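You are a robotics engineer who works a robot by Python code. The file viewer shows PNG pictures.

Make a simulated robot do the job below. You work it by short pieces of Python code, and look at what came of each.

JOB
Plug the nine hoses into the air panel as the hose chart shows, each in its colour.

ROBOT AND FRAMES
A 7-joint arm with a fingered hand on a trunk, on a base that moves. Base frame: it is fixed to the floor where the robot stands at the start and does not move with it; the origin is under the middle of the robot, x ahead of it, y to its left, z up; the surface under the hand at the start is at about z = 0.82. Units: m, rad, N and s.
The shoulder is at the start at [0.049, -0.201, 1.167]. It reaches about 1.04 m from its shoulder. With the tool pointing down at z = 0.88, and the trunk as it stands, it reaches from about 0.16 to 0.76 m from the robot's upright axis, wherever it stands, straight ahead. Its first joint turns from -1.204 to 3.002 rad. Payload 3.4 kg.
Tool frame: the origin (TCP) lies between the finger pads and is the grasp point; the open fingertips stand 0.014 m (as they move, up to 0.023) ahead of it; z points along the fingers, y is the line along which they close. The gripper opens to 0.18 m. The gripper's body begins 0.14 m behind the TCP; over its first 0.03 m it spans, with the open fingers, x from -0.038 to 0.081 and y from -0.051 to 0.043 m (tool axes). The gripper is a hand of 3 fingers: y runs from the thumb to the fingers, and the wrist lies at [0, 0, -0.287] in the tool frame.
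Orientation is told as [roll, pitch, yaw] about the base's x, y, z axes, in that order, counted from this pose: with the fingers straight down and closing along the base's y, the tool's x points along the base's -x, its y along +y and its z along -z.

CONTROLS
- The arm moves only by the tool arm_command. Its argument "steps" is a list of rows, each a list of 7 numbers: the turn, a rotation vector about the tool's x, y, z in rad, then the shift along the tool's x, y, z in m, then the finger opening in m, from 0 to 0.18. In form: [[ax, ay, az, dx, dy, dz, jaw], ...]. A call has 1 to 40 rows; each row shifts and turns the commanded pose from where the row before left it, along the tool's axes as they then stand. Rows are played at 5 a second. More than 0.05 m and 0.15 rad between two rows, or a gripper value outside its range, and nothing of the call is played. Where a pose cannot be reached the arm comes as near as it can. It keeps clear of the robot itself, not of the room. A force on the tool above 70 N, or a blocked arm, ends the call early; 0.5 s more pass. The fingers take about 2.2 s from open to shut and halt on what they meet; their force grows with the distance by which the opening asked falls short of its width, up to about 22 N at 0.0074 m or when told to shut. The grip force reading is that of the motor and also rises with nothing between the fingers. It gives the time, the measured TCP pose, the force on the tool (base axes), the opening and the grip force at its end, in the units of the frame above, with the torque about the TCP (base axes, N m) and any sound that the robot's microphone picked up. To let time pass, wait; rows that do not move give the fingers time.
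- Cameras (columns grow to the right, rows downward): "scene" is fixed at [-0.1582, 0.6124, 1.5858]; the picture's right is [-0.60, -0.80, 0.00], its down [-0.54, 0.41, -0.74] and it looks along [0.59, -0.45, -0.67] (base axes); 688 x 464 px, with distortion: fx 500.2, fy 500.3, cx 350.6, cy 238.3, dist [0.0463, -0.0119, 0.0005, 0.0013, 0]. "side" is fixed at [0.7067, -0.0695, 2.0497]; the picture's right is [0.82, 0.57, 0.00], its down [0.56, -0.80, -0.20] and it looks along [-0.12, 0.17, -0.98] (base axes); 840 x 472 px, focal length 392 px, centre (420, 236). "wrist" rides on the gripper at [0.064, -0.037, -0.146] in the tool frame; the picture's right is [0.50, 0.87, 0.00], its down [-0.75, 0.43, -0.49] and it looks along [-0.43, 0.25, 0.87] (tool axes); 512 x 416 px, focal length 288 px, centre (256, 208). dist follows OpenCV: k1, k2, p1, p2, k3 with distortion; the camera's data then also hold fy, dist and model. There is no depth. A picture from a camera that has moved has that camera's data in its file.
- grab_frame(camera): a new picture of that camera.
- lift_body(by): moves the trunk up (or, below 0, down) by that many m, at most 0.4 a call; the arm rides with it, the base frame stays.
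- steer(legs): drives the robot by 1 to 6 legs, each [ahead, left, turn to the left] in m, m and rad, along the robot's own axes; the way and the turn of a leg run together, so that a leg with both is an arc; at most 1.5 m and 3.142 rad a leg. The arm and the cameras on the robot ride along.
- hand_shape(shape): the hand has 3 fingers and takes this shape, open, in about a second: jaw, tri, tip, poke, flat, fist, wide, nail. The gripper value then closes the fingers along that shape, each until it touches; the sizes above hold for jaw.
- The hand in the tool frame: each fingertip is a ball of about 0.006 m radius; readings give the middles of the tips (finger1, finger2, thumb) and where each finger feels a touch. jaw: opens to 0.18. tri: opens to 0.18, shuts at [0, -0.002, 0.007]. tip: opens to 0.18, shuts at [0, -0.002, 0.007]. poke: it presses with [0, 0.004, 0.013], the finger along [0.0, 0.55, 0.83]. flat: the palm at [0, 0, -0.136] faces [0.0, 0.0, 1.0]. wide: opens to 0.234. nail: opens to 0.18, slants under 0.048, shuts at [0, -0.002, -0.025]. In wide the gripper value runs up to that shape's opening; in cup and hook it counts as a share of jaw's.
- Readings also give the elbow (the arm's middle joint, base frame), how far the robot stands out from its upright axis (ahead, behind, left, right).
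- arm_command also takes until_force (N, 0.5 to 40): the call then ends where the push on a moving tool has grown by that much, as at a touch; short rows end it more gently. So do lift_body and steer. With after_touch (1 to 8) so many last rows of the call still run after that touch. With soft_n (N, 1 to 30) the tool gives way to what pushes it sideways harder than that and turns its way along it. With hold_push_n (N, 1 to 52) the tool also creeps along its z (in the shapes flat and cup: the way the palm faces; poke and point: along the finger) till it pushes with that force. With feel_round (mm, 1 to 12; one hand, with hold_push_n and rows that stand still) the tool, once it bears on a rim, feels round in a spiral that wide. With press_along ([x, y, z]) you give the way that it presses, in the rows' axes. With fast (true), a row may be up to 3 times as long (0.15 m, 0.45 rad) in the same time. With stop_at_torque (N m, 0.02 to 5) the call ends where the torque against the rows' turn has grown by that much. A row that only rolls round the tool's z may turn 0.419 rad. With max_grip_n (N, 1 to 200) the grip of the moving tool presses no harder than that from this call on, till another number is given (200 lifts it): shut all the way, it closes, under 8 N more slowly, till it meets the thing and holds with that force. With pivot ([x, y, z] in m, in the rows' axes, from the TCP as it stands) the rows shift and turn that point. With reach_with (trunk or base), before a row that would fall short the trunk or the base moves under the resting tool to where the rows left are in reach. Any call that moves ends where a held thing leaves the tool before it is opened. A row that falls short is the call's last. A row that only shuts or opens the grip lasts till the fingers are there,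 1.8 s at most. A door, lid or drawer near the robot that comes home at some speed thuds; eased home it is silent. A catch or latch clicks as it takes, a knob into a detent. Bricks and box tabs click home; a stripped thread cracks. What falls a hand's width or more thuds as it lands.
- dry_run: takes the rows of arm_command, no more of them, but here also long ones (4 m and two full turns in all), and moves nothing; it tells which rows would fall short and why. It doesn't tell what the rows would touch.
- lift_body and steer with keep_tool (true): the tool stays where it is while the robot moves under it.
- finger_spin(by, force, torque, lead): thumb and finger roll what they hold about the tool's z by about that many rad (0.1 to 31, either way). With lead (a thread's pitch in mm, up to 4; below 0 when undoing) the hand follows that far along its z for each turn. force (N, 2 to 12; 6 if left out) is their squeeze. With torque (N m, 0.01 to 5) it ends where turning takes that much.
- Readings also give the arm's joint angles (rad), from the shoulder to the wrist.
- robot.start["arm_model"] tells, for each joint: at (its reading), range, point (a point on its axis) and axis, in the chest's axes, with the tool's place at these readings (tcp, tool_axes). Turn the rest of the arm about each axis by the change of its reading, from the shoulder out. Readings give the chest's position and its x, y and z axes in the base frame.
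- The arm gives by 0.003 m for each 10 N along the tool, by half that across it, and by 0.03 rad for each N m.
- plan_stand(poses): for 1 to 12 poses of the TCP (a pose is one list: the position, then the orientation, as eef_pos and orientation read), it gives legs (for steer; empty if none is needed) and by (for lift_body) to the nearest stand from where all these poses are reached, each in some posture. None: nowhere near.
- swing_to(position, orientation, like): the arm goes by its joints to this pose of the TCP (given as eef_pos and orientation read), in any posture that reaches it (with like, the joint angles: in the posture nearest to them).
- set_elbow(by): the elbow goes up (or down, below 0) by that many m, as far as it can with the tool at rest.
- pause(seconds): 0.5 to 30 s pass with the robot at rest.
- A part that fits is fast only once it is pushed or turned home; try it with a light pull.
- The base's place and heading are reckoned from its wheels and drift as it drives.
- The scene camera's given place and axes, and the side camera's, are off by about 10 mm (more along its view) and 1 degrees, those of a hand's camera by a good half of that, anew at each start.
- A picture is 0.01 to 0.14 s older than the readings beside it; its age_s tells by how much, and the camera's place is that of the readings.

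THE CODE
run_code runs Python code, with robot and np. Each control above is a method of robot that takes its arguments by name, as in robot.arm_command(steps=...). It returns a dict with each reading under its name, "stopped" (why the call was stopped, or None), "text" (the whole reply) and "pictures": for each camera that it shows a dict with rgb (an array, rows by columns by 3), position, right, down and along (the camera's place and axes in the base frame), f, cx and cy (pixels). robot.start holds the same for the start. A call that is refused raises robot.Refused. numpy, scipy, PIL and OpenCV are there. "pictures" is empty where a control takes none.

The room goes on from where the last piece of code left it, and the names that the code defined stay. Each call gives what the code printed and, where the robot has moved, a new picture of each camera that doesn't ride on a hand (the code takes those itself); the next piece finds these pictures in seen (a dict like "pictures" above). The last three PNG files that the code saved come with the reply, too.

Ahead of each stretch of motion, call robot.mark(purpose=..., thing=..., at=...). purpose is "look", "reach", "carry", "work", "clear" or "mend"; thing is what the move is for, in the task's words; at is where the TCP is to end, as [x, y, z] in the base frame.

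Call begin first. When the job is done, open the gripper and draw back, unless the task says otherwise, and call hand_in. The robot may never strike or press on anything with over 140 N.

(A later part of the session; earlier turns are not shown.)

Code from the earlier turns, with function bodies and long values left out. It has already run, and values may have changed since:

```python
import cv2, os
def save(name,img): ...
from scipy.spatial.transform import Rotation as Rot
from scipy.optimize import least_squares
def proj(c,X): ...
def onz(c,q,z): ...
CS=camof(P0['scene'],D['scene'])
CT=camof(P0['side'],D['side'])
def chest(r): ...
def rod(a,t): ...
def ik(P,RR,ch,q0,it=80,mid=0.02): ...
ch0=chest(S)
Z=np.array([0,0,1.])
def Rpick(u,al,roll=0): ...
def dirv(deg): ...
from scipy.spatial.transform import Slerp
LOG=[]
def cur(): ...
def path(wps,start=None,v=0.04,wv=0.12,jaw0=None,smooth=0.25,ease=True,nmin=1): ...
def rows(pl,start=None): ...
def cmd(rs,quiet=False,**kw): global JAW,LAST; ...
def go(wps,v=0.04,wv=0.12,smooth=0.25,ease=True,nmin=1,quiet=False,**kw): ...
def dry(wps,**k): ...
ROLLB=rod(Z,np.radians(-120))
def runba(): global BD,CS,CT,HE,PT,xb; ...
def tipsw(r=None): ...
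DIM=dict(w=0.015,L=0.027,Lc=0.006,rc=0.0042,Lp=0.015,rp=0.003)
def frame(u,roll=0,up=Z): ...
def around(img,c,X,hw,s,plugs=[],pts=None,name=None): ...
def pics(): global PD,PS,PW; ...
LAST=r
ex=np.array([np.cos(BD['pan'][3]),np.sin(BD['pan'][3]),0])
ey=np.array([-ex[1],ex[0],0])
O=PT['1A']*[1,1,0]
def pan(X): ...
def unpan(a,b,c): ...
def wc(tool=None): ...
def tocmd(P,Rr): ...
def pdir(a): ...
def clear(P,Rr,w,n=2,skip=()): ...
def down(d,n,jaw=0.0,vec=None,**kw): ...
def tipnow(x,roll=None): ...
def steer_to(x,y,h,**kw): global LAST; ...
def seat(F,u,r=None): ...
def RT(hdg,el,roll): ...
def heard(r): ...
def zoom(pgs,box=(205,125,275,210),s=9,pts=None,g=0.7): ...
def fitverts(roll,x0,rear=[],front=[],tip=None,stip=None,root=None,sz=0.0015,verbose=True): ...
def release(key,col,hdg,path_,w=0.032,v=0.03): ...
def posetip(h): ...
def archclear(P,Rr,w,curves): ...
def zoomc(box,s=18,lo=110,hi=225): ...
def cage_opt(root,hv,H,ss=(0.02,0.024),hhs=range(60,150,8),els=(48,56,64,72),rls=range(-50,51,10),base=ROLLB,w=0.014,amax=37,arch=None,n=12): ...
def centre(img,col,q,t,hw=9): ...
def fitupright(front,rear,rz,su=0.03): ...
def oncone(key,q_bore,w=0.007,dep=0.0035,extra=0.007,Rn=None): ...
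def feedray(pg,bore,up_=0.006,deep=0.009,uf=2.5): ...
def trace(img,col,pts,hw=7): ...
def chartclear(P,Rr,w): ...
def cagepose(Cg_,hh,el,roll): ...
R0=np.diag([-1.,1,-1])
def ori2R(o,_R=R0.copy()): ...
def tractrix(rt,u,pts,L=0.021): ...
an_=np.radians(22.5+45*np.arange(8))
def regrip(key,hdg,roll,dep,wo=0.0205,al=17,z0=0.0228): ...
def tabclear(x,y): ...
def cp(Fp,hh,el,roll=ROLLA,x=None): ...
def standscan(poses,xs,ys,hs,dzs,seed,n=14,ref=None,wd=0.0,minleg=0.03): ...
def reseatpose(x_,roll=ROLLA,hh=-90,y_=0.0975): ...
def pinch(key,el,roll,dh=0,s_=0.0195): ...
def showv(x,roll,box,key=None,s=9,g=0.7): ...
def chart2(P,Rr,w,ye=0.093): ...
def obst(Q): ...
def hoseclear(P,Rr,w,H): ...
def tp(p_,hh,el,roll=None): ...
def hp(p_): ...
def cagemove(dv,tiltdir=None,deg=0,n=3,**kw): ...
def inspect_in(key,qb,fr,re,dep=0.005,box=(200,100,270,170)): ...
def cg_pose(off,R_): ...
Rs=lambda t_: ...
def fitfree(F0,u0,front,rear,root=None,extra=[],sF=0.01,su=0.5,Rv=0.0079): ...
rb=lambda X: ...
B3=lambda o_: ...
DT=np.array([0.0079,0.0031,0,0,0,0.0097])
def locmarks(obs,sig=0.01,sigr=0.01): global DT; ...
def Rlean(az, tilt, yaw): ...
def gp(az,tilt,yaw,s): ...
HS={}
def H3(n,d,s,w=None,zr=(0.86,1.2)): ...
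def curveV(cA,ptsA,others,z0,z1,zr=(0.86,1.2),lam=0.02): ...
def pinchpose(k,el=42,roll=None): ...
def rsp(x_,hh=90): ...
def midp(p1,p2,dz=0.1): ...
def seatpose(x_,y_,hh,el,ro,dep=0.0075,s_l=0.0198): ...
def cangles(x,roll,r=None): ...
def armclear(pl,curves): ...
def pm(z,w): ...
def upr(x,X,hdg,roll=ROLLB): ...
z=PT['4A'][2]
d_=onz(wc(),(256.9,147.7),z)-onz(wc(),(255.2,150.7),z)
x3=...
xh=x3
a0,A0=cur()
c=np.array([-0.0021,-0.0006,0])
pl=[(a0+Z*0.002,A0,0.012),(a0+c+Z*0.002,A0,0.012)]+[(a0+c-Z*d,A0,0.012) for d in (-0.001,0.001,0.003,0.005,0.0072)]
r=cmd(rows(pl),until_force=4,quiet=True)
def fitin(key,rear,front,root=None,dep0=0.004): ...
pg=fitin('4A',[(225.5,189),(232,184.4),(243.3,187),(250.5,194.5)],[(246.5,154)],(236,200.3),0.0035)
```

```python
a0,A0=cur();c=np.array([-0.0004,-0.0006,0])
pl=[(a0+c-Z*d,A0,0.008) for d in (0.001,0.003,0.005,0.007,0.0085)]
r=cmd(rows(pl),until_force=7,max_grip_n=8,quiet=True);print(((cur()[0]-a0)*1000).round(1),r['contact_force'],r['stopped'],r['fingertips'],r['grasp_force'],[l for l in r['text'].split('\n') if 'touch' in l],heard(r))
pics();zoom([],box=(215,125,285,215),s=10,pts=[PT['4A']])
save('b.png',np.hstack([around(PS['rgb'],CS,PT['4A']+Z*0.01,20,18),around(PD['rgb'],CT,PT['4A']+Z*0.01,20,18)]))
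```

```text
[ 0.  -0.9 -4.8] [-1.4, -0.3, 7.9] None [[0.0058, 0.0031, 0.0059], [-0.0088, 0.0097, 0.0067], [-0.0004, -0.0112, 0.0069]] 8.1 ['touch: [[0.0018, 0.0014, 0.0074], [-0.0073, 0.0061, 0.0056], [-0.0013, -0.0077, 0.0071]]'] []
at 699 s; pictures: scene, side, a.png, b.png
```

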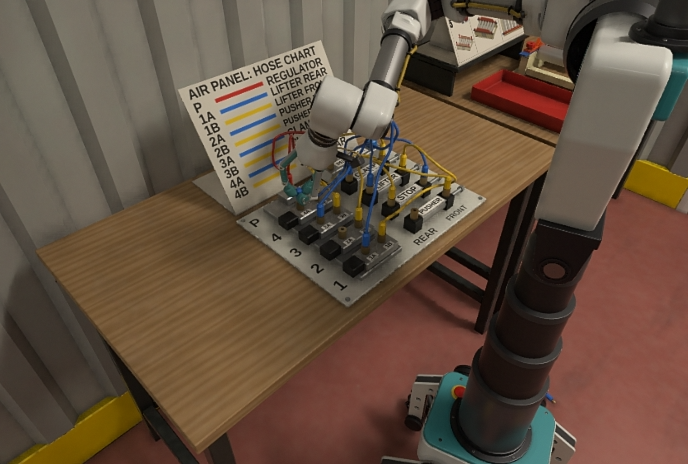

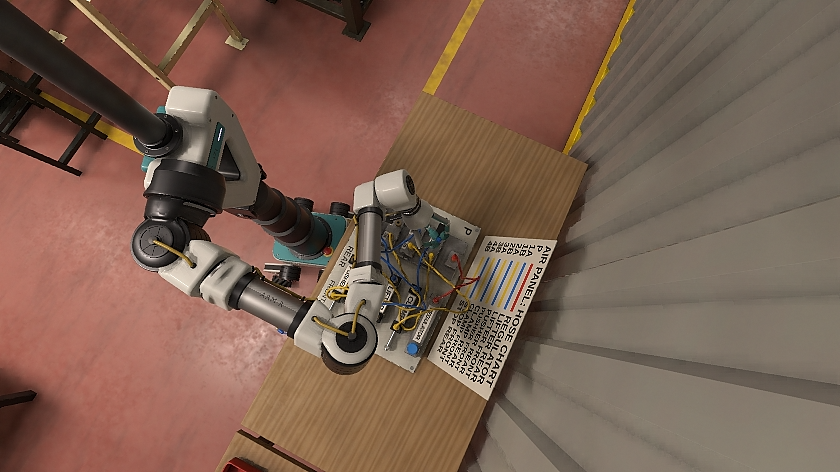

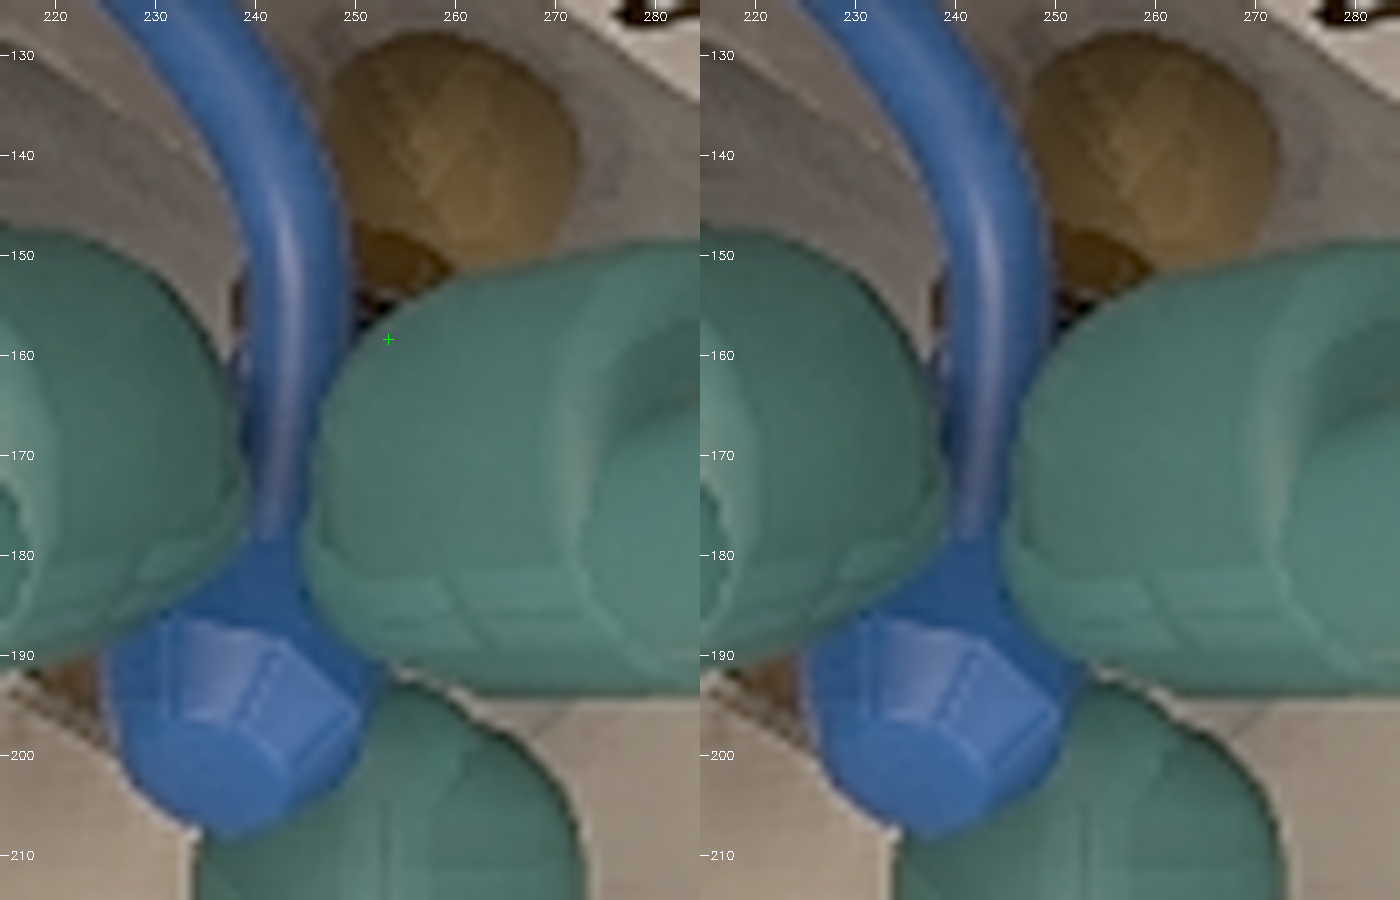

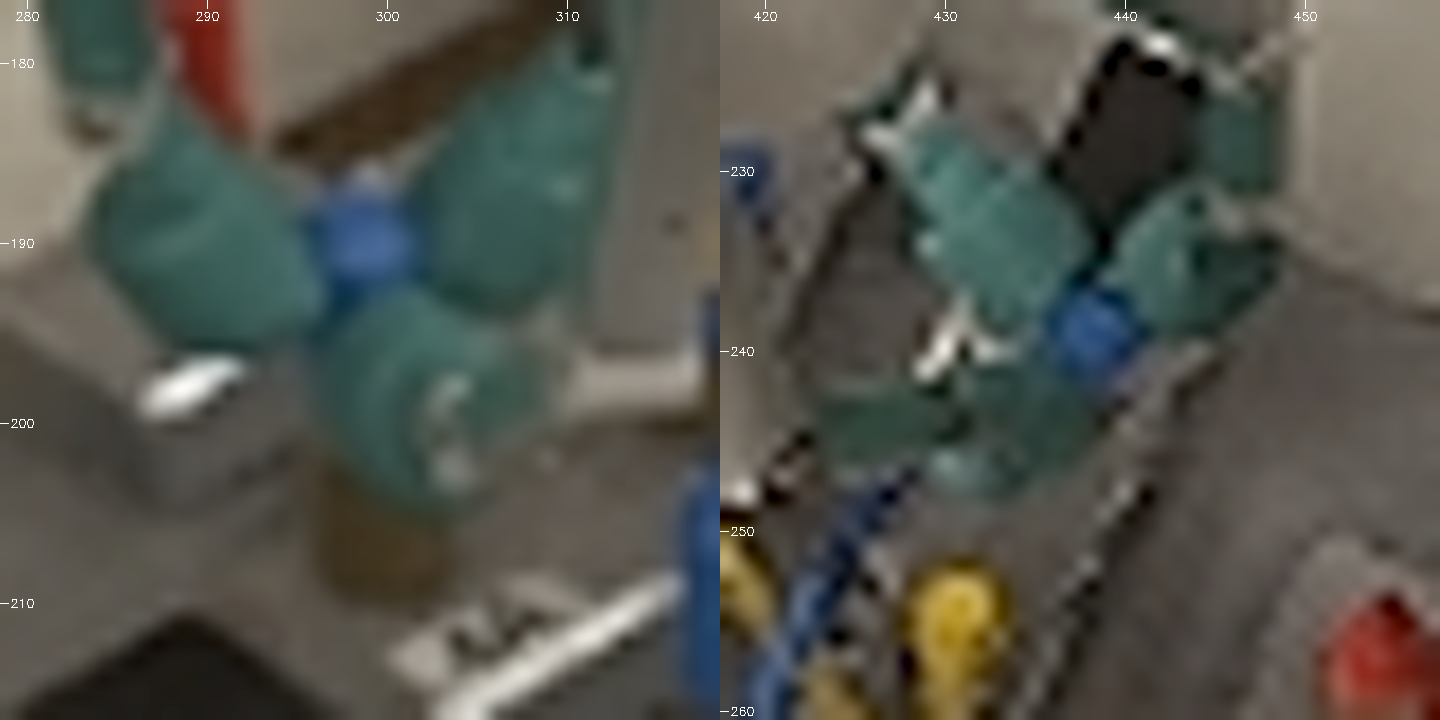

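```python
a0=cur()[0]
r=down(0.018,6,until_force=22,max_grip_n=16,quiet=True);print('push',(1000*(cur()[0]-a0)).round(1),r['contact_force'],bool(r['stopped']),heard(r),r['fingertips'],r['grasp_force'])
pics();zoom([],box=(215,125,285,225),s=8,pts=[PT['4A']])
save('b.png',np.hstack([around(PS['rgb'],CS,PT['4A']+Z*0.01,20,18),around(PD['rgb'],CT,PT['4A']+Z*0.01,20,18)]))
```

```text
push [ -0.6  -0.9 -12. ] [-3.4, -5.6, 20.8] False ['heard: snap'] [[0.0055, 0.0013, 0.0041], [0.0027, 0.0093, 0.0034], [0.0008, -0.0102, 0.0066]] 15.8
at 701 s; pictures: scene, side, a.png, b.png
```

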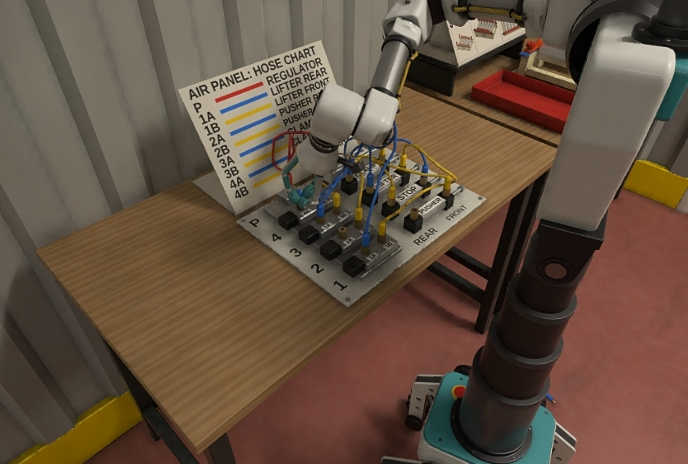

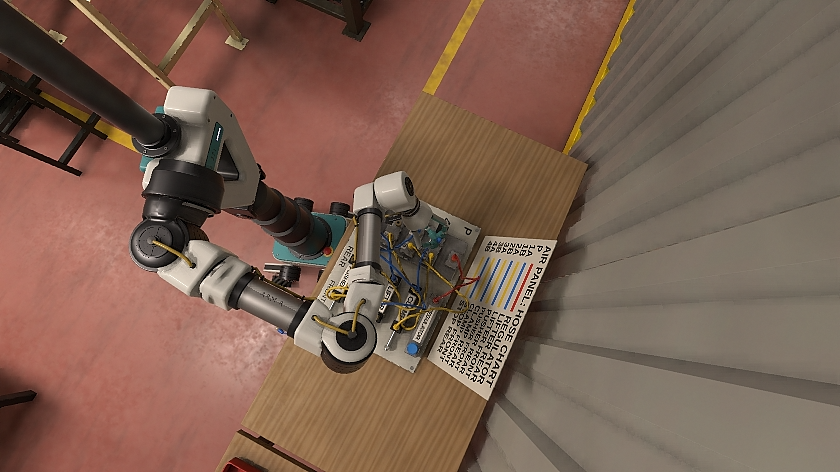

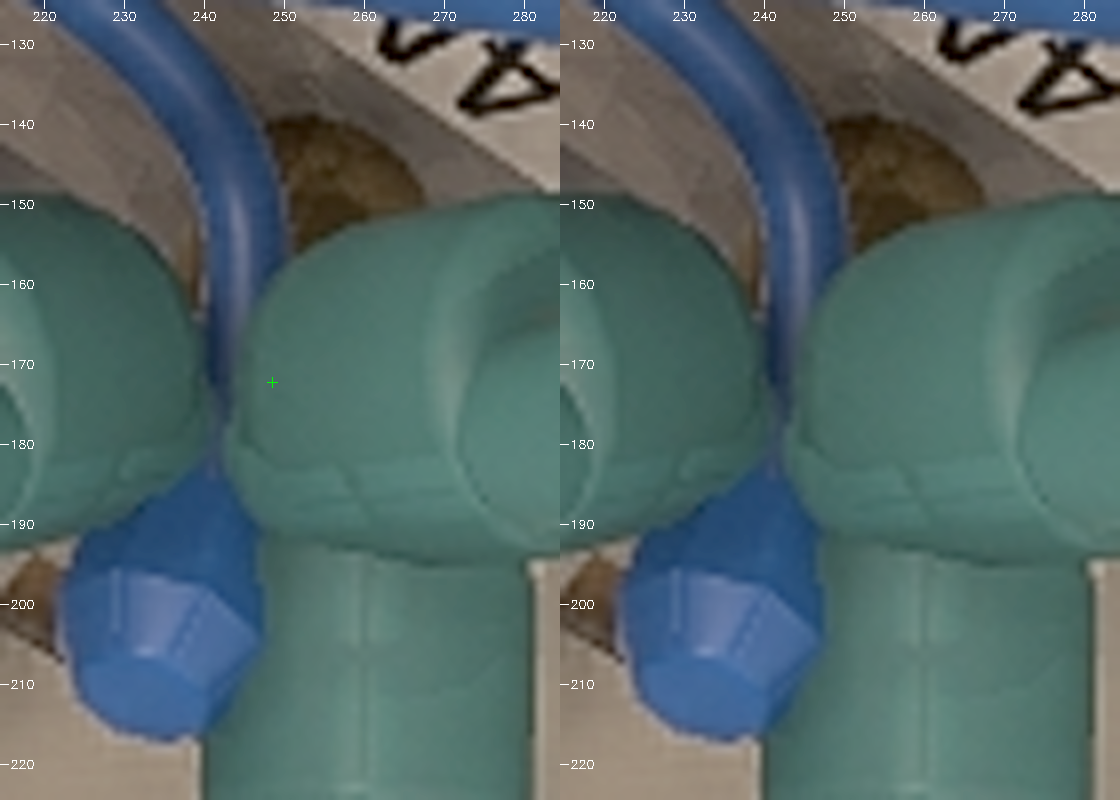

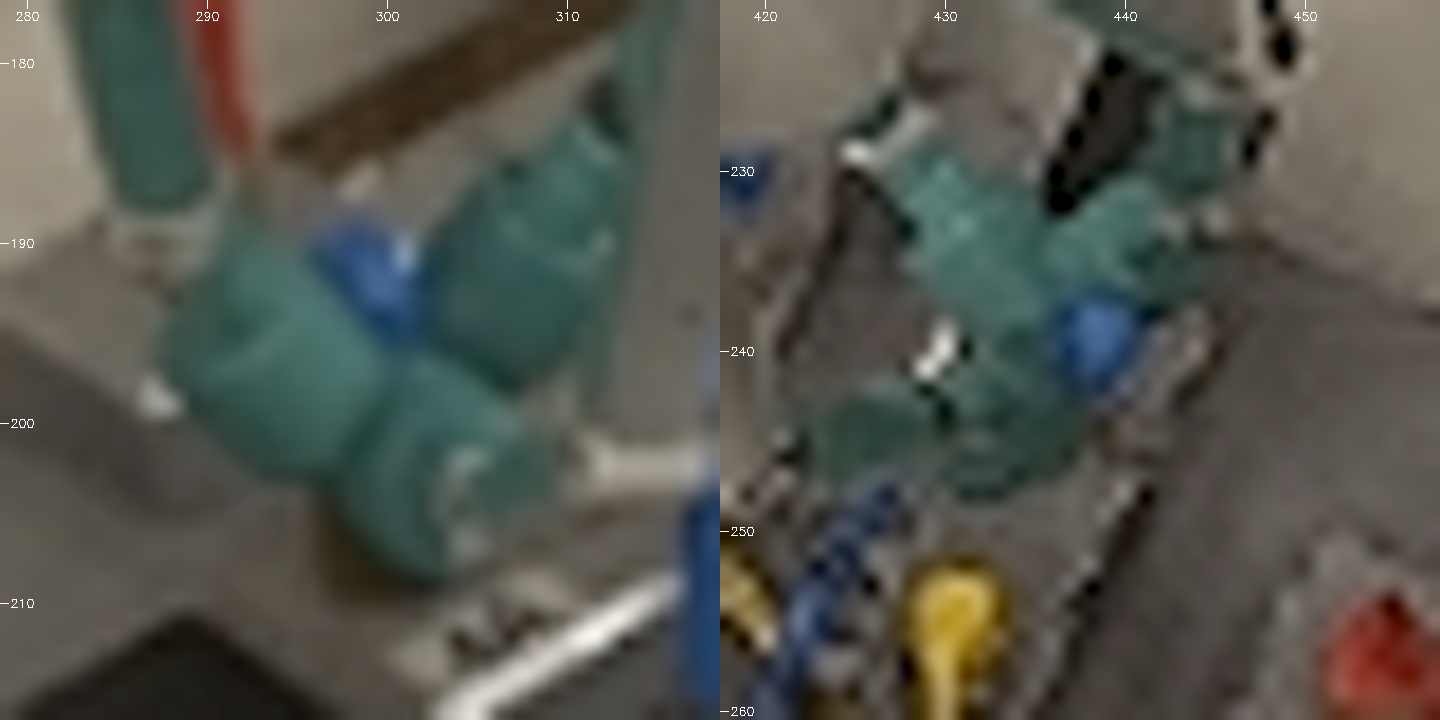

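```python
a0,A0=cur();Rv_=tocmd(a0,RT(140,95,ROLLB))[1]
pth=[(unpan(0.2,0.035,1.02)-a0,A0),(unpan(0.2,0.04,1.12)-a0,Rv_)]
w=[(a0+Z*0.025+pdir(140)*0.004,A0,0.03)]+[(a0+p_,R_,0.03) for p_,R_ in pth]
r=dry(w,v=0.035);assert 'every row' in r['text']
pl=path(w,v=0.035);print(armclear(pl,[HS['1A'],HS['3A']]),[archclear(p+DT[:3],R,0.03,HS)[0] for p,R,j in pl],[clear(p+DT[:3],R,0.03,1,skip=('4A',))[0][:2] for p,R,j in pl[:4]])
release('4A','B',140,pth,w=0.03,v=0.035)
save('a.png',cv2.resize(PW['rgb'],None,fx=2,fy=2,interpolation=cv2.INTER_CUBIC))
pgs=[(PT[k],-Z) for k in ('4A','3A','4B')]
save('b.png',np.hstack([around(PS['rgb'],CS,PT['4A']+Z*0.01+ex*-0.02,30,12,pgs),around(PS['rgb'],CS,PT['4A']+Z*0.01+ex*-0.02,30,12)]))
```

```text
10 every row is in reach
fingertips at the last pose, as now bent (base frame): [[0.614, 0.197, 1.105], [0.617, 0.204, 1.105], [0.618, 0.185, 1.105]]
[(0.4, 0.018), (0.38, 0.041), (0.38, 0.072), (0.39, 0.102), (0.42, 0.133), (0.48, 0.165), (0.56, 0.195), (0.59, 0.225), (0.59, 0.242), (0.59, 0.251)] [0.013, 0.029, 0.055, 0.065, 0.076, 0.092, 0.114, 0.127, 0.133, 0.136] [(8.1, '4B'), (24.4, '3A'), (50.4, '3A'), (77.2, '3A')]
eased [-2.1, -1.7, 5.4] []
[0.4, 0.6, 0.8] None []
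at 706 s; pictures: scene, side, a.png, b.png
```

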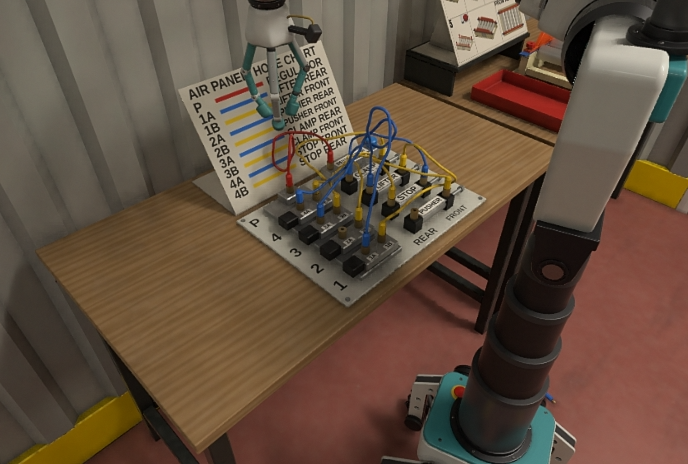

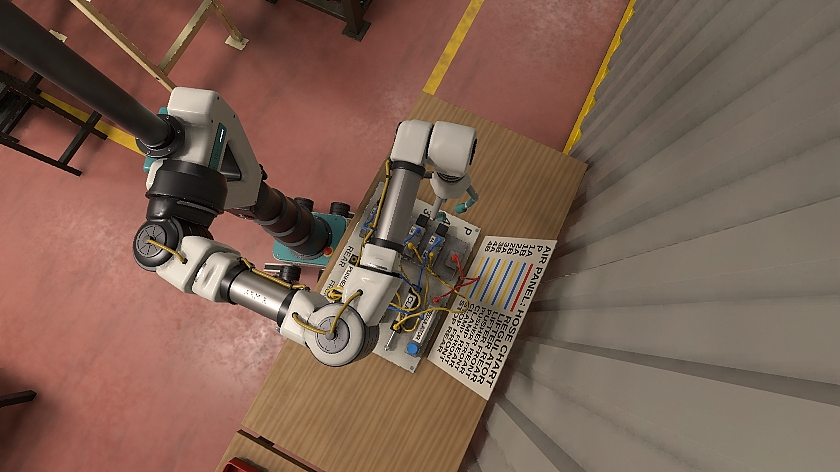

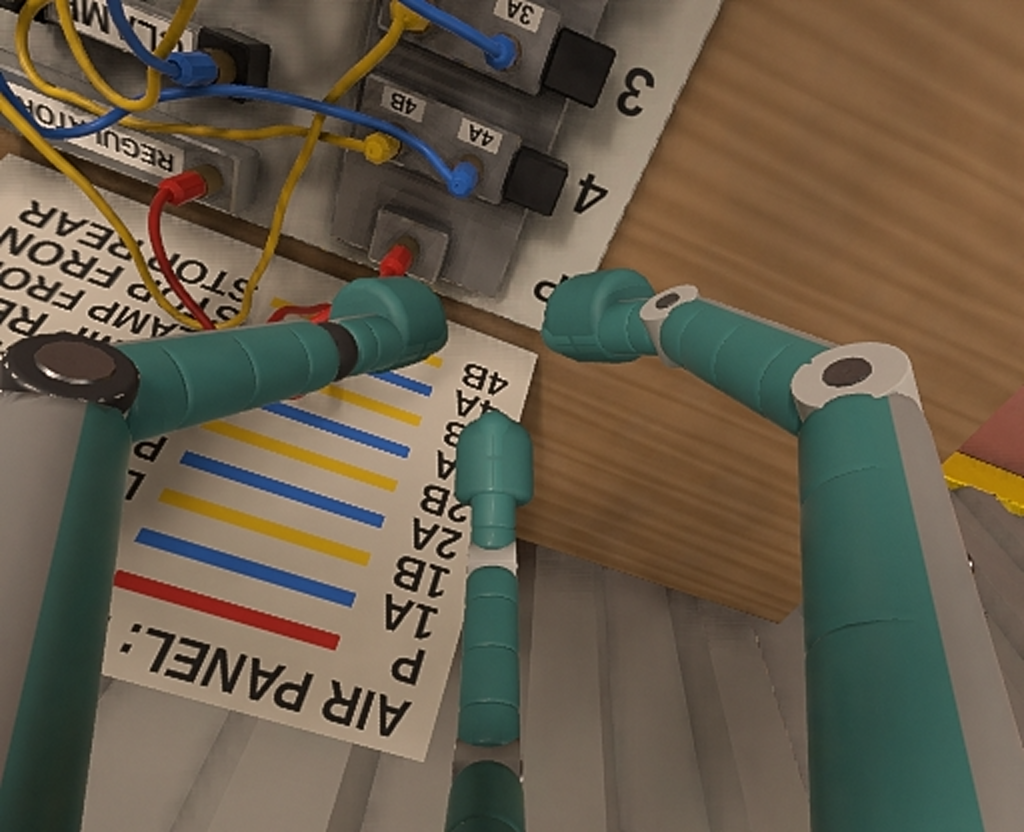

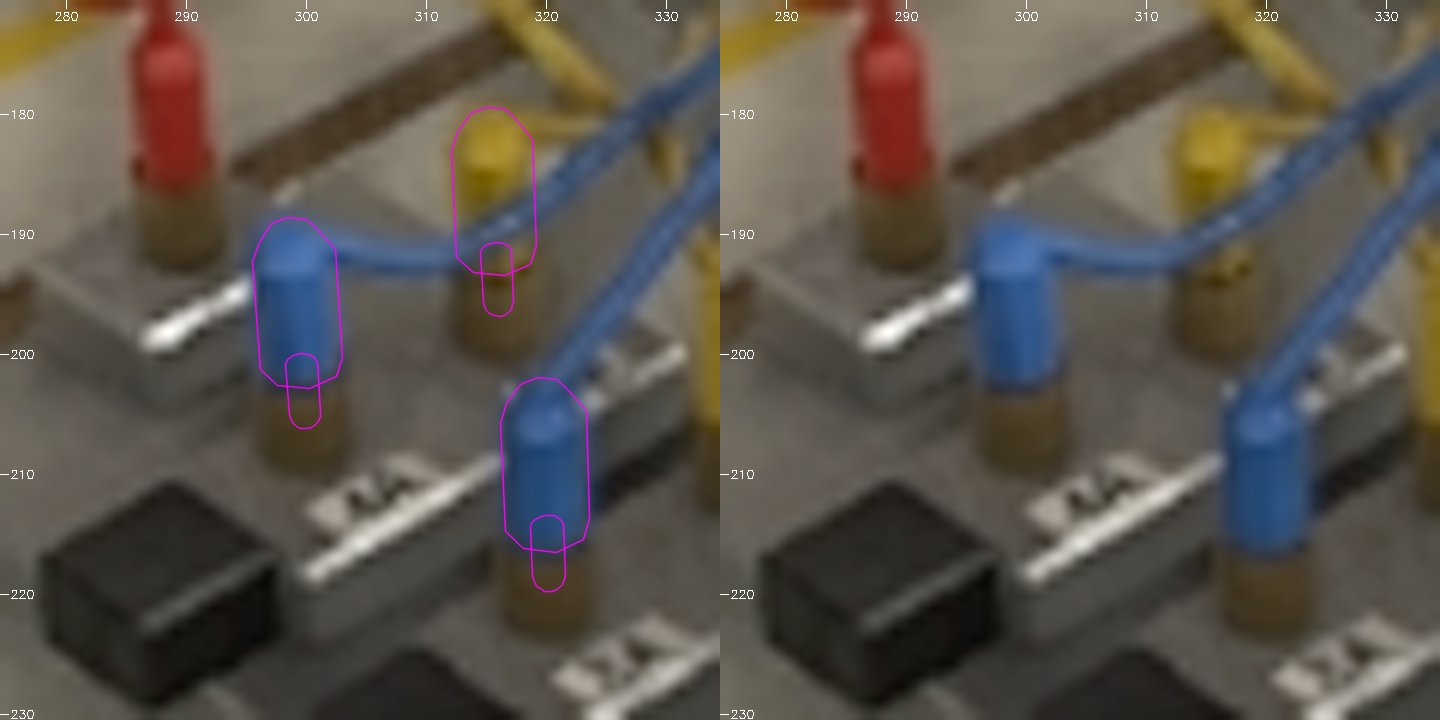

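```python
for n,q in dict(rack1=(81,174),rack2=(112,137),rack3=(70,72),yel=(237,44),blk=(354,34),leg=(35,395)).items(): print(n,onz(CT,q,0).round(3))
print('plugA',onz(CS,(553,399),0.007).round(3))
save('a.png',np.hstack([around(PS['rgb'],CS,np.array([0.25,-0.5,0]),60,6),around(PD['rgb'],CT,np.array([0.3,-0.52,0]),60,6)]))
print(O,ex,ey, ch0)
seen_=set()
for r_ in LOG:
    b=r_.get('robot x, y, heading')
    if b is not None:
        k=tuple(np.round(b,2))
        if k not in seen_: seen_.add(k);print(r_['clock'],b,round(r_['chest position'][2],3),pan(np.array(r_['eef_pos'])).round(2))
am=robot.start['arm_model'];print(am)
```

```text
rack1 [-1.267 -0.479  0.   ]
rack2 [-1.281 -0.221  0.   ]
rack3 [-1.77 -0.06  0.  ]
yel [-1.089  0.638  0.   ]
blk [-0.557  1.089  0.   ]
leg [-0.634 -1.435  0.   ]
plugA [ 0.148 -0.519  0.007]
[0.424  0.1254 0.    ] [0.9892 0.1466 0.    ] [-0.1466  0.9892  0.    ] (array([ 0.0331, -0.0011,  1.1692]), array([[ 0.9951, -0.    ,  0.099 ],
       [ 0.0002,  1.    , -0.0019],
       [-0.099 ,  0.0019,  0.9951]]))
3.5 [0.0011, 0.001, 0.001] 1.175 [ 0.01 -0.28  1.06]
148.6 [0.0146, 0.4207, 0.226] 1.165 [0.01 0.62 1.01]
446.6 [0.0313, 0.3814, 0.667] 1.287 [0.34 0.29 0.99]
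449.8 [0.0313, 0.3812, 0.665] 1.288 [0.4  0.2  0.85]
466.1 [-0.0735, 0.529, 0.157] 1.293 [0.15 0.09 0.98]
470.1 [-0.0644, 0.6245, 0.59] 1.293 [0.27 0.46 0.99]
528.1 [-0.0301, 0.4382, 0.572] 1.25 [-0.08 -0.21  1.04]
549.3 [-0.0517, 0.4421, 0.018] 1.254 [-0.02 -0.28  0.96]
568.2 [0.075, -0.002, 0.089] 1.282 [ 0.05 -0.72  0.93]
600.2 [0.0749, -0.002, 0.089] 1.294 [ 0.21 -0.16  0.9 ]
610.1 [0.1325, -0.1025, 0.593] 1.308 [ 0.25 -0.31  1.03]
646.5 [0.0022, -0.0023, 0.323] 1.292 [-0.03 -0.42  1.03]
678.1 [0.1242, -0.0504, 0.467] 1.293 [ 0.15 -0.4   0.99]
{'at': [1.96995, 0.13875, -0.99082, 1.98112, 2.13593, -1.97693, 0.48136], 'range': [[-1.15192, 2.96706], [-0.40143, 2.56563], [-2.56563, 2.56563], [0.03491, 2.51327], [-2.86234, 2.86234], [-2.00713, 2.00713], [-3.00197, 3.00197]], 'point': [[0.0161, -0.1238, 0.0006], [0.0161, -0.1987, 0.0007], [0.1213, -0.2146, 0.0455], [0.3633, -0.2251, 0.1676], [0.3362, -0.1258, 0.2256], [0.283, 0.1019, 0.3154], [0.2886, 0.1017, 0.2607]], 'axis': [[-0.0002, -1.0, 0.0019], [0.3916, -0.0018, -0.9201], [0.9113, -0.1377, 0.3881], [-0.3974, -0.5412, 0.7411], [-0.4625, 0.8156, 0.3476], [0.8821, 0.4626, 0.0882], [0.1011, -0.003, -0.9949]], 'slides': [False, False, False, False, False, False, False], 'tcp': [0.312, 0.101, 0.0297], 'tool_axes': [[-0.9949, 0.0003, -0.1011], [0.0006, 1.0, -0.0029], [0.1011, -0.003, -0.9949]]}
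at 706 s; pictures: a.png
```

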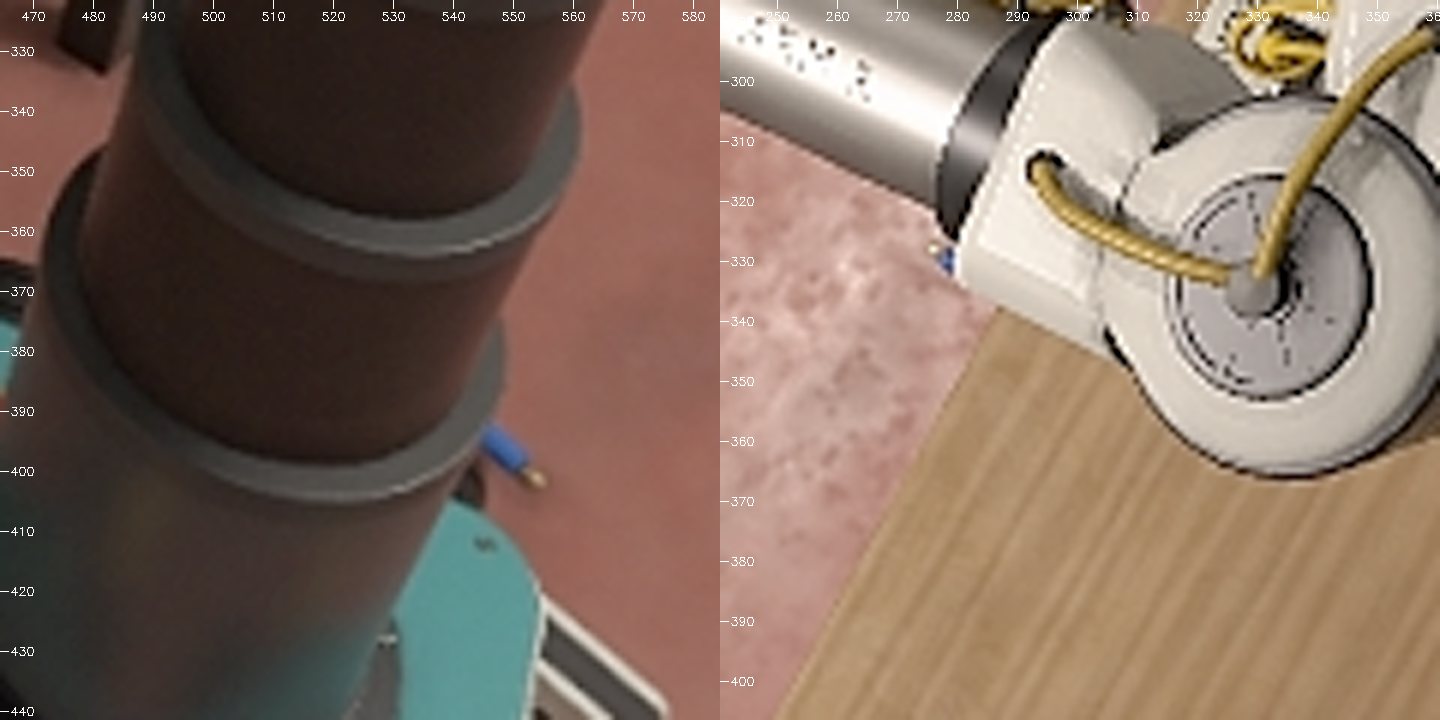

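```python
idx=[i for i,r_ in enumerate(LOG) if r_.get('pictures')]
print(len(idx),idx[-5:],[list(LOG[i]['pictures']) for i in idx[-3:]])
def floorvis(img,c):
    X=np.array([[0.16,-0.515,0.007],[0.25,-0.47,0.003],[0.397,-0.397,0.003],[0.44,-0.66,0.007]]);q=proj(c,X).round().astype(int);s=0
    for x,y in q:
        p=img[max(y-8,0):y+9,max(x-8,0):x+9].astype(int);s+=int(((p[...,2]-p[...,0])>25).sum()>4)
    return s
best={}
for i in idx:
    for cam,c in (('scene',CS),('side',CT)):
        if cam in LOG[i]['pictures'] and LOG[i]['clock']>140:
            s=floorvis(LOG[i]['pictures'][cam]['rgb'],c)
            if s>=best.get(cam,(0,0))[0]: best[cam]=(s,i)
print(best)
if len(best)==2:
    save('a.png',np.hstack([around(LOG[best['scene'][1]]['pictures']['scene']['rgb'],CS,np.array([0.3,-0.52,0]),55,7),around(LOG[best['side'][1]]['pictures']['side']['rgb'],CT,np.array([0.3,-0.52,0]),55,7)]))
```

```text
0 [] []
{}
at 706 s; pictures: none, as the robot has not moved
```

```python
def rpy(Rr): return Rot.from_matrix(Rr@R0.T).as_euler('xyz')
print(rpy(cur()[1]),LAST['orientation'])
PA=np.array([0.165,-0.517,0.007])
def ps(poses):
    r=robot.plan_stand(poses=[[float(v) for v in np.r_[P,rpy(Rr)]] for P,Rr in poses]);return r['text']
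for yaw in (0,np.pi):
    Rr=rod(Z,yaw)@R0;print('vertical',round(yaw,2),ps([(PA+Z*(-0.026),Rr),(PA+Z*0.1,Rr)]))
for el in (70,60,50,43):
    Rr=Rpick(dirv(180),np.radians(el))@ROLLB;print(el,ps([(PA,Rr)]))
```

```text
[-0.047 -0.081 -0.03 ] [-0.047, -0.081, -0.03]
vertical 0 legs: [[-0.225, -0.15, 0.0]]
by: -0.4
vertical 3.14 legs: [[-0.225, -0.15, 0.0]]
by: -0.4
70 legs: [[-0.225, -0.225, 0.0]]
by: -0.4
60 legs: [[-0.15, -0.225, 0.0]]
by: -0.4
50 legs: [[-0.15, -0.225, 0.0]]
by: -0.4
43 legs: [[-0.15, -0.225, 0.0]]
by: -0.4
at 706 s; pictures: scene, side
```

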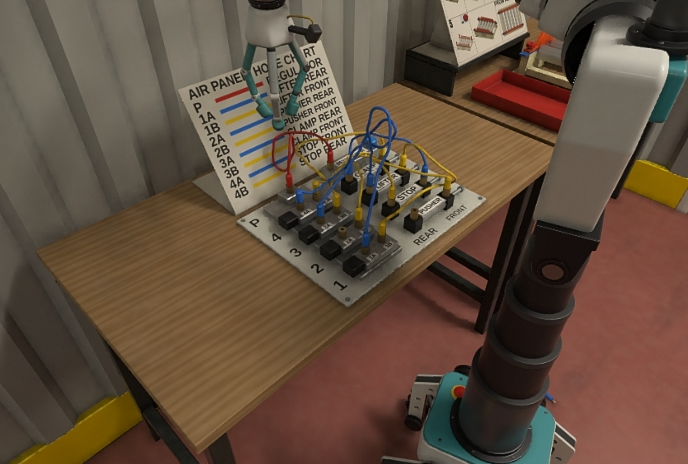

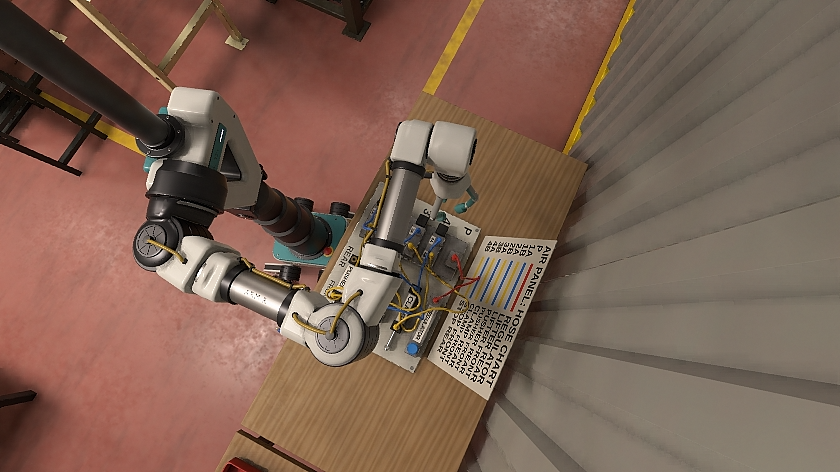

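```python
print([(round(r_['chest position'][2],3),round(r_['chest axes'][0][2],3)) for r_ in LOG[::12] if 'chest position' in r_])
chn=chest(LAST);bx,by,bh=LAST['robot x, y, heading']
def chest_now(x,y,h,z):
    Rz=rod(Z,h-bh);return (Rz@(chn[0]-[bx,by,chn[0][2]])+[x,y,z],Rz@chn[1])
HF=np.array([[0.165,-0.517],[0.25,-0.475],[0.33,-0.43],[0.397,-0.397],[0.42,-0.5],[0.44,-0.66]])
def hoseroom(x,y,h):
    D=np.vstack([np.linspace(a,b,6) for a,b in zip(HF[:-1],HF[1:])]);q=(D-[x,y])@rod(Z,h)[:2,:2];return round(float(np.linalg.norm(np.maximum(np.abs(q)-[0.256,0.24],0),axis=1).min()),3)
q0=np.array(LAST['joint angles']);a0,A0=cur()
for st in [(-0.11,-0.19,0.467),(-0.06,-0.16,0.467),(-0.05,-0.14,0.3),(-0.1,-0.16,0.2),(-0.1,-0.2,0.3),(-0.05,-0.1,0.2)]:
    Rz=rod(Z,st[2]);q=q0.copy();o=[]
    Pr=Rz@np.array([0.3,-0.4,1.1])+[st[0],st[1],0]
    ch=chest_now(*st,1.29)
    Pn=rod(Z,st[2]-bh)@(a0-[bx,by,0])+[st[0],st[1],0]
    for p_,R_,j in path([(Pr,R0,0)],start=(Pn,rod(Z,st[2]-bh)@A0)): q,e,m,el=ik(p_,R_,ch,q,it=30)
    ch=chest_now(*st,0.9)
    for p_,R_,j in path([(PA+Z*0.15,R0,0),(PA-Z*0.026,R0,0)],start=(Pr-Z*0.39,R0)): q,e,m,el=ik(p_,R_,ch,q,it=30);o.append(round(m,2) if e<1e-3 else -1)
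    print(st,hoseroom(*st),min(o),q.round(2),el.round(2))
```

```text
[(1.175, -0.093), (1.172, -0.095), (1.169, -0.101), (1.163, -0.105), (1.171, -0.097), (1.164, -0.104), (1.166, -0.103), (1.288, -0.017), (1.292, -0.017), (1.291, -0.018), (1.297, -0.016), (1.294, -0.018), (1.294, -0.015), (1.404, -0.002), (1.289, -0.019), (1.286, -0.019), (1.28, -0.022), (1.286, -0.018), (1.293, -0.018), (1.29, -0.015), (1.258, -0.028), (1.282, -0.02), (1.292, -0.018), (1.303, -0.015), (1.299, -0.017), (1.298, -0.016), (1.305, -0.015)]
(-0.11, -0.19, 0.467) 0.174 -1 [ 0.13  0.85 -1.77  1.04 -0.19 -0.19  0.78] [ 0.15 -0.58  0.62]
(-0.06, -0.16, 0.467) 0.177 -1 [-0.01  0.86 -1.64  0.98 -0.58 -0.15  1.09] [ 0.17 -0.57  0.62]
(-0.05, -0.14, 0.3) 0.151 -1 [ 0.11  0.85 -1.75  1.02 -0.22 -0.17  0.64] [ 0.13 -0.57  0.62]
(-0.1, -0.16, 0.2) 0.139 -1 [ 0.33  0.79 -1.89  1.08  0.33 -0.25  0.11] [ 0.1  -0.58  0.62]
(-0.1, -0.2, 0.3) 0.123 -1 [ 0.29  0.8  -1.89  1.12  0.14 -0.28  0.38] [ 0.12 -0.61  0.62]
(-0.05, -0.1, 0.2) 0.167 -1 [ 0.17  0.85 -1.78  0.97 -0.01 -0.11  0.35] [ 0.11 -0.55  0.62]
at 706 s; pictures: none, as the robot has not moved
```

```python
print(robot.start['text'])
print(sorted({(round(r_['chest position'][2],3),round(r_['chest axes'][0][2]/np.cos(r_['robot x, y, heading'][2]),3),tuple(r_['trunk travel left (down, up)'])) for r_ in LOG[::6] if 'chest position' in r_}))
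Rz=rod(Z,bh)
for x in (0.0,0.15,0.3,0.45,0.6,0.75):
    o=[]
    for y in (0.0,-0.2,-0.35,-0.5,-0.65):
        P_=Rz@np.array([x,y,-0.019])+[bx,by,0];t=robot.plan_stand(poses=[[float(v) for v in np.r_[P_,rpy(Rz@R0)]]]);o.append((t.get('legs'),t.get('by')))
    print(x,o)
```

```text
clock: 0.0
eef_pos: [0.3494, 0.0966, 1.1659]
orientation: [0.001, 0.0, 0.0]
contact_force: [0.0, 0.0, 0.2]
wrist_torque: [0.02, -0.03, -0.03]
gripper_width: 0.18
grasp_force: 0.0
shape: jaw
fingertips: [[0.0826, 0.0486, 0.0072], [-0.0831, 0.049, 0.0075], [0.0003, -0.0957, 0.0064]]
joint angles: [1.97, 0.138, -0.991, 1.981, 2.136, -1.977, 0.482]
elbow: [0.4111, -0.226, 1.299]
trunk travel left (down, up): [-0.275, 0.267]
robot x, y, heading: [0.0011, 0.001, 0.001]
stands out: [0.496, 0.256, 0.237, 0.308]
chest position: [0.0331, -0.0011, 1.1692]
chest axes: [[0.9951, 0.0002, -0.099], [0.0, 1.0, 0.0019], [0.099, -0.0019, 0.9951]]
[(1.163, np.float64(-0.108), (-0.27, 0.272)), (1.163, np.float64(-0.105), (-0.27, 0.272)), (1.164, np.float64(-0.104), (-0.269, 0.273)), (1.166, np.float64(-0.105), (-0.275, 0.267)), (1.167, np.float64(-0.101), (-0.275, 0.267)), (1.168, np.float64(-0.1), (-0.274, 0.269)), (1.168, np.float64(-0.099), (-0.274, 0.268)), (1.168, np.float64(-0.099), (-0.274, 0.269)), (1.169, np.float64(-0.101), (-0.274, 0.269)), (1.17, np.float64(-0.096), (-0.275, 0.267)), (1.171, np.float64(-0.097), (-0.275, 0.267)), (1.172, np.float64(-0.095), (-0.275, 0.268)), (1.175, np.float64(-0.093), (-0.275, 0.267)), (1.252, np.float64(-0.038), (-0.359, 0.184)), (1.258, np.float64(-0.034), (-0.366, 0.177)), (1.266, np.float64(-0.027), (-0.369, 0.173)), (1.28, np.float64(-0.023), (-0.392, 0.15)), (1.281, np.float64(-0.023), (-0.387, 0.155)), (1.282, np.float64(-0.02), (-0.389, 0.153)), (1.286, np.float64(-0.02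), (-0.392, 0.15)), (1.286, np.float64(-0.018), (-0.39, 0.152)), (1.288, np.float64(-0.026), (-0.394, 0.149)), (1.288, np.float64(-0.018), (-0.396, 0.146)), (1.289, np.float64(-0.02), (-0.397, 0.146)), (1.29, np.float64(-0.02), (-0.399, 0.143)), (1.29, np.float64(-0.019), (-0.397, 0.145)), (1.291, np.float64(-0.022), (-0.399, 0.144)), (1.291, np.float64(-0.019), (-0.397, 0.145)), (1.291, np.float64(-0.019), (-0.397, 0.146)), (1.292, np.float64(-0.018), (-0.398, 0.144)), (1.292, np.float64(-0.018), (-0.397, 0.145)), (1.292, np.float64(-0.018), (-0.395, 0.147)), (1.292, np.float64(-0.017), (-0.395, 0.147)), (1.293, np.float64(-0.022), (-0.399, 0.144)), (1.293, np.float64(-0.017), (-0.4, 0.142)), (1.294, np.float64(-0.022), (-0.402, 0.14)), (1.294, np.float64(-0.018), (-0.401, 0.142)), (1.294, np.float64(-0.018), (-0.4, 0.142)), (1.294, np.float64(-0.016), (-0.397, 0.146)), (1.297, np.float64(-0.017), (-0.403, 0.14)), (1.297, np.float64(-0.017), (-0.396, 0.146)), (1.297, np.float64(-0.016), (-0.401, 0.142)), (1.297, np.float64(-0.015), (-0.401, 0.142)), (1.298, np.float64(-0.017), (-0.404, 0.138)), (1.299, np.float64(-0.02), (-0.402, 0.14)), (1.299, np.float64(-0.016), (-0.404, 0.138)), (1.303, np.float64(-0.018), (-0.407, 0.136)), (1.304, np.float64(-0.016), (-0.411, 0.132)), (1.305, np.float64(-0.017), (-0.411, 0.131)), (1.404, np.float64(-0.002), (-0.511, 0.031)), (1.405, np.float64(-0.002), (-0.511, 0.031)), (1.407, np.float64(-0.001), (-0.513, 0.03))]
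0.0 [([[-0.15, 0.3, 0.0]], -0.4), ([[-0.15, 0.075, 0.0]], -0.4), ([[-0.15, -0.075, 0.0]], -0.4), ([[-0.15, -0.225, 0.0]], -0.4), ([[-0.15, -0.3, 0.0]], -0.4)]
0.15 [([[-0.15, 0.075, 0.0]], -0.4), ([[0.0, 0.075, 0.0]], -0.4), ([], -0.4), ([[-0.075, -0.15, 0.0]], -0.4), ([[-0.15, -0.3, 0.0]], -0.4)]
0.3 [([[0.0, 0.075, 0.0]], -0.4), ([], -0.4), ([], -0.4), ([[-0.075, -0.15, 0.0]], -0.4), ([[-0.15, -0.3, 0.0]], -0.4)]
0.45 [([[0.075, 0.225, 0.0]], -0.4), ([], -0.4), ([], -0.4), ([[-0.075, -0.225, 0.0], [0.0, 0.0, 0.524]], -0.4), (None, None)]
0.6 [([[0.075, 0.0, 0.0], [0.0, 0.0, 1.047]], -0.4), ([[0.0, -0.15, 0.0], [0.0, 0.0, 1.047]], -0.4), (None, None), (None, None), (None, None)]
0.75 [(None, None), (None, None), (None, None), (None, None), (None, None)]
at 706 s; pictures: scene, side
```

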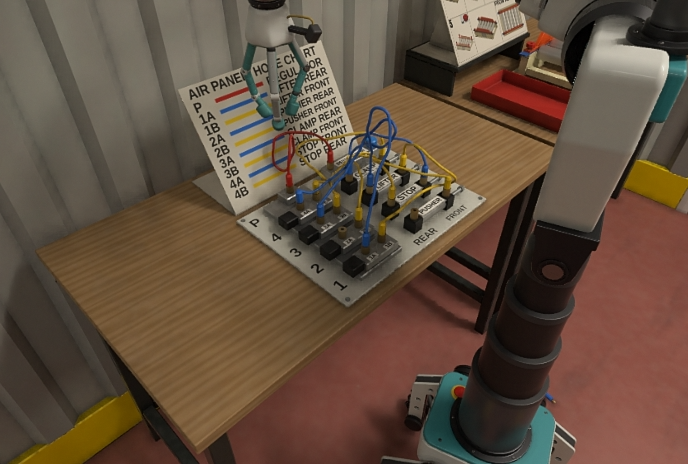

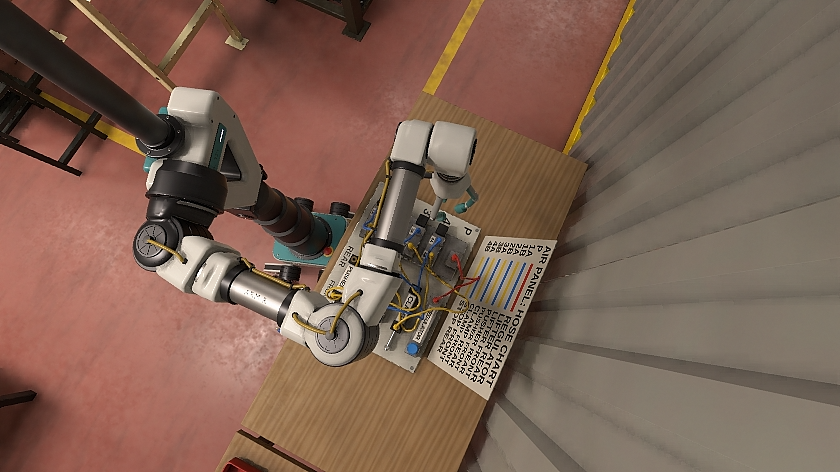

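```python
a0,A0=cur();ST=(-0.174,-0.213,-0.15)
robot.mark(purpose='mend',thing='the blue hose that fell on the floor',at=[0.165,-0.517,0.0])
Pup=rod(Z,bh)@np.array([0.5,-0.06,1.22])+[bx,by,0];Rup=rod(Z,bh)@R0
w=[(a0+Z*0.08,Slerp([0,1],Rot.from_matrix([A0,Rup]))(0.5).as_matrix(),0.03),(Pup,Rup,0.03)]
r=dry(w,v=0.04);assert 'every row' in r['text']
pl=path(w,v=0.04);print(armclear(pl,[HS['1A'],HS['3A']]),[archclear(p+DT[:3],R,0.03,HS)[0] for p,R,j in pl])
r=go(w,v=0.04,quiet=True);print(r['eef_pos'],r['elbow'],r['joint angles']);assert r['eef_pos'][2]>1.2
r=steer_to(*ST);print(r['stands out'],r['elbow'])
pics();save('a.png',np.hstack([around(PS['rgb'],CS,np.array([0.3,-0.52,0]),55,7),around(PD['rgb'],CT,np.array([0.3,-0.52,0]),55,7)]))
```

```text
7 every row is in reach
fingertips at the last pose, as now bent (base frame): [[0.577, 0.122, 1.211], [0.61, 0.139, 1.211], [0.608, 0.102, 1.212]]
[(0.53, 0.258), (0.57, 0.283), (0.58, 0.307), (0.58, 0.321), (0.59, 0.327), (0.59, 0.33), (0.59, 0.331)] [0.141, 0.152, 0.165, 0.161, 0.145, 0.133, 0.128]
[0.5996, 0.1223, 1.2201] [0.5987, -0.2323, 1.4254] [1.957, 0.567, -1.435, 1.89, 1.981, -1.777, -0.18]
t 711.0 p [0.3089, -0.3497, 1.2191] o [0.003, 0.004, -0.151] F [0.5, 0.3, -0.6] T [0.02, 0.02, 0.01] w 0.0297 g 0.1 stop None
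  q [1.958, 0.565, -1.435, 1.89, 1.983, -1.778, -0.178] tips [[0.0186, 0.0114, 0.008], [-0.0185, 0.0108, 0.0083], [0.0, -0.021, 0.0065]]
base [-0.1803, -0.2166, -0.147]
[0.567, 0.279, 0.26, 0.455] [0.1039, -0.639, 1.4232]
at 711 s; pictures: scene, side, a.png
```

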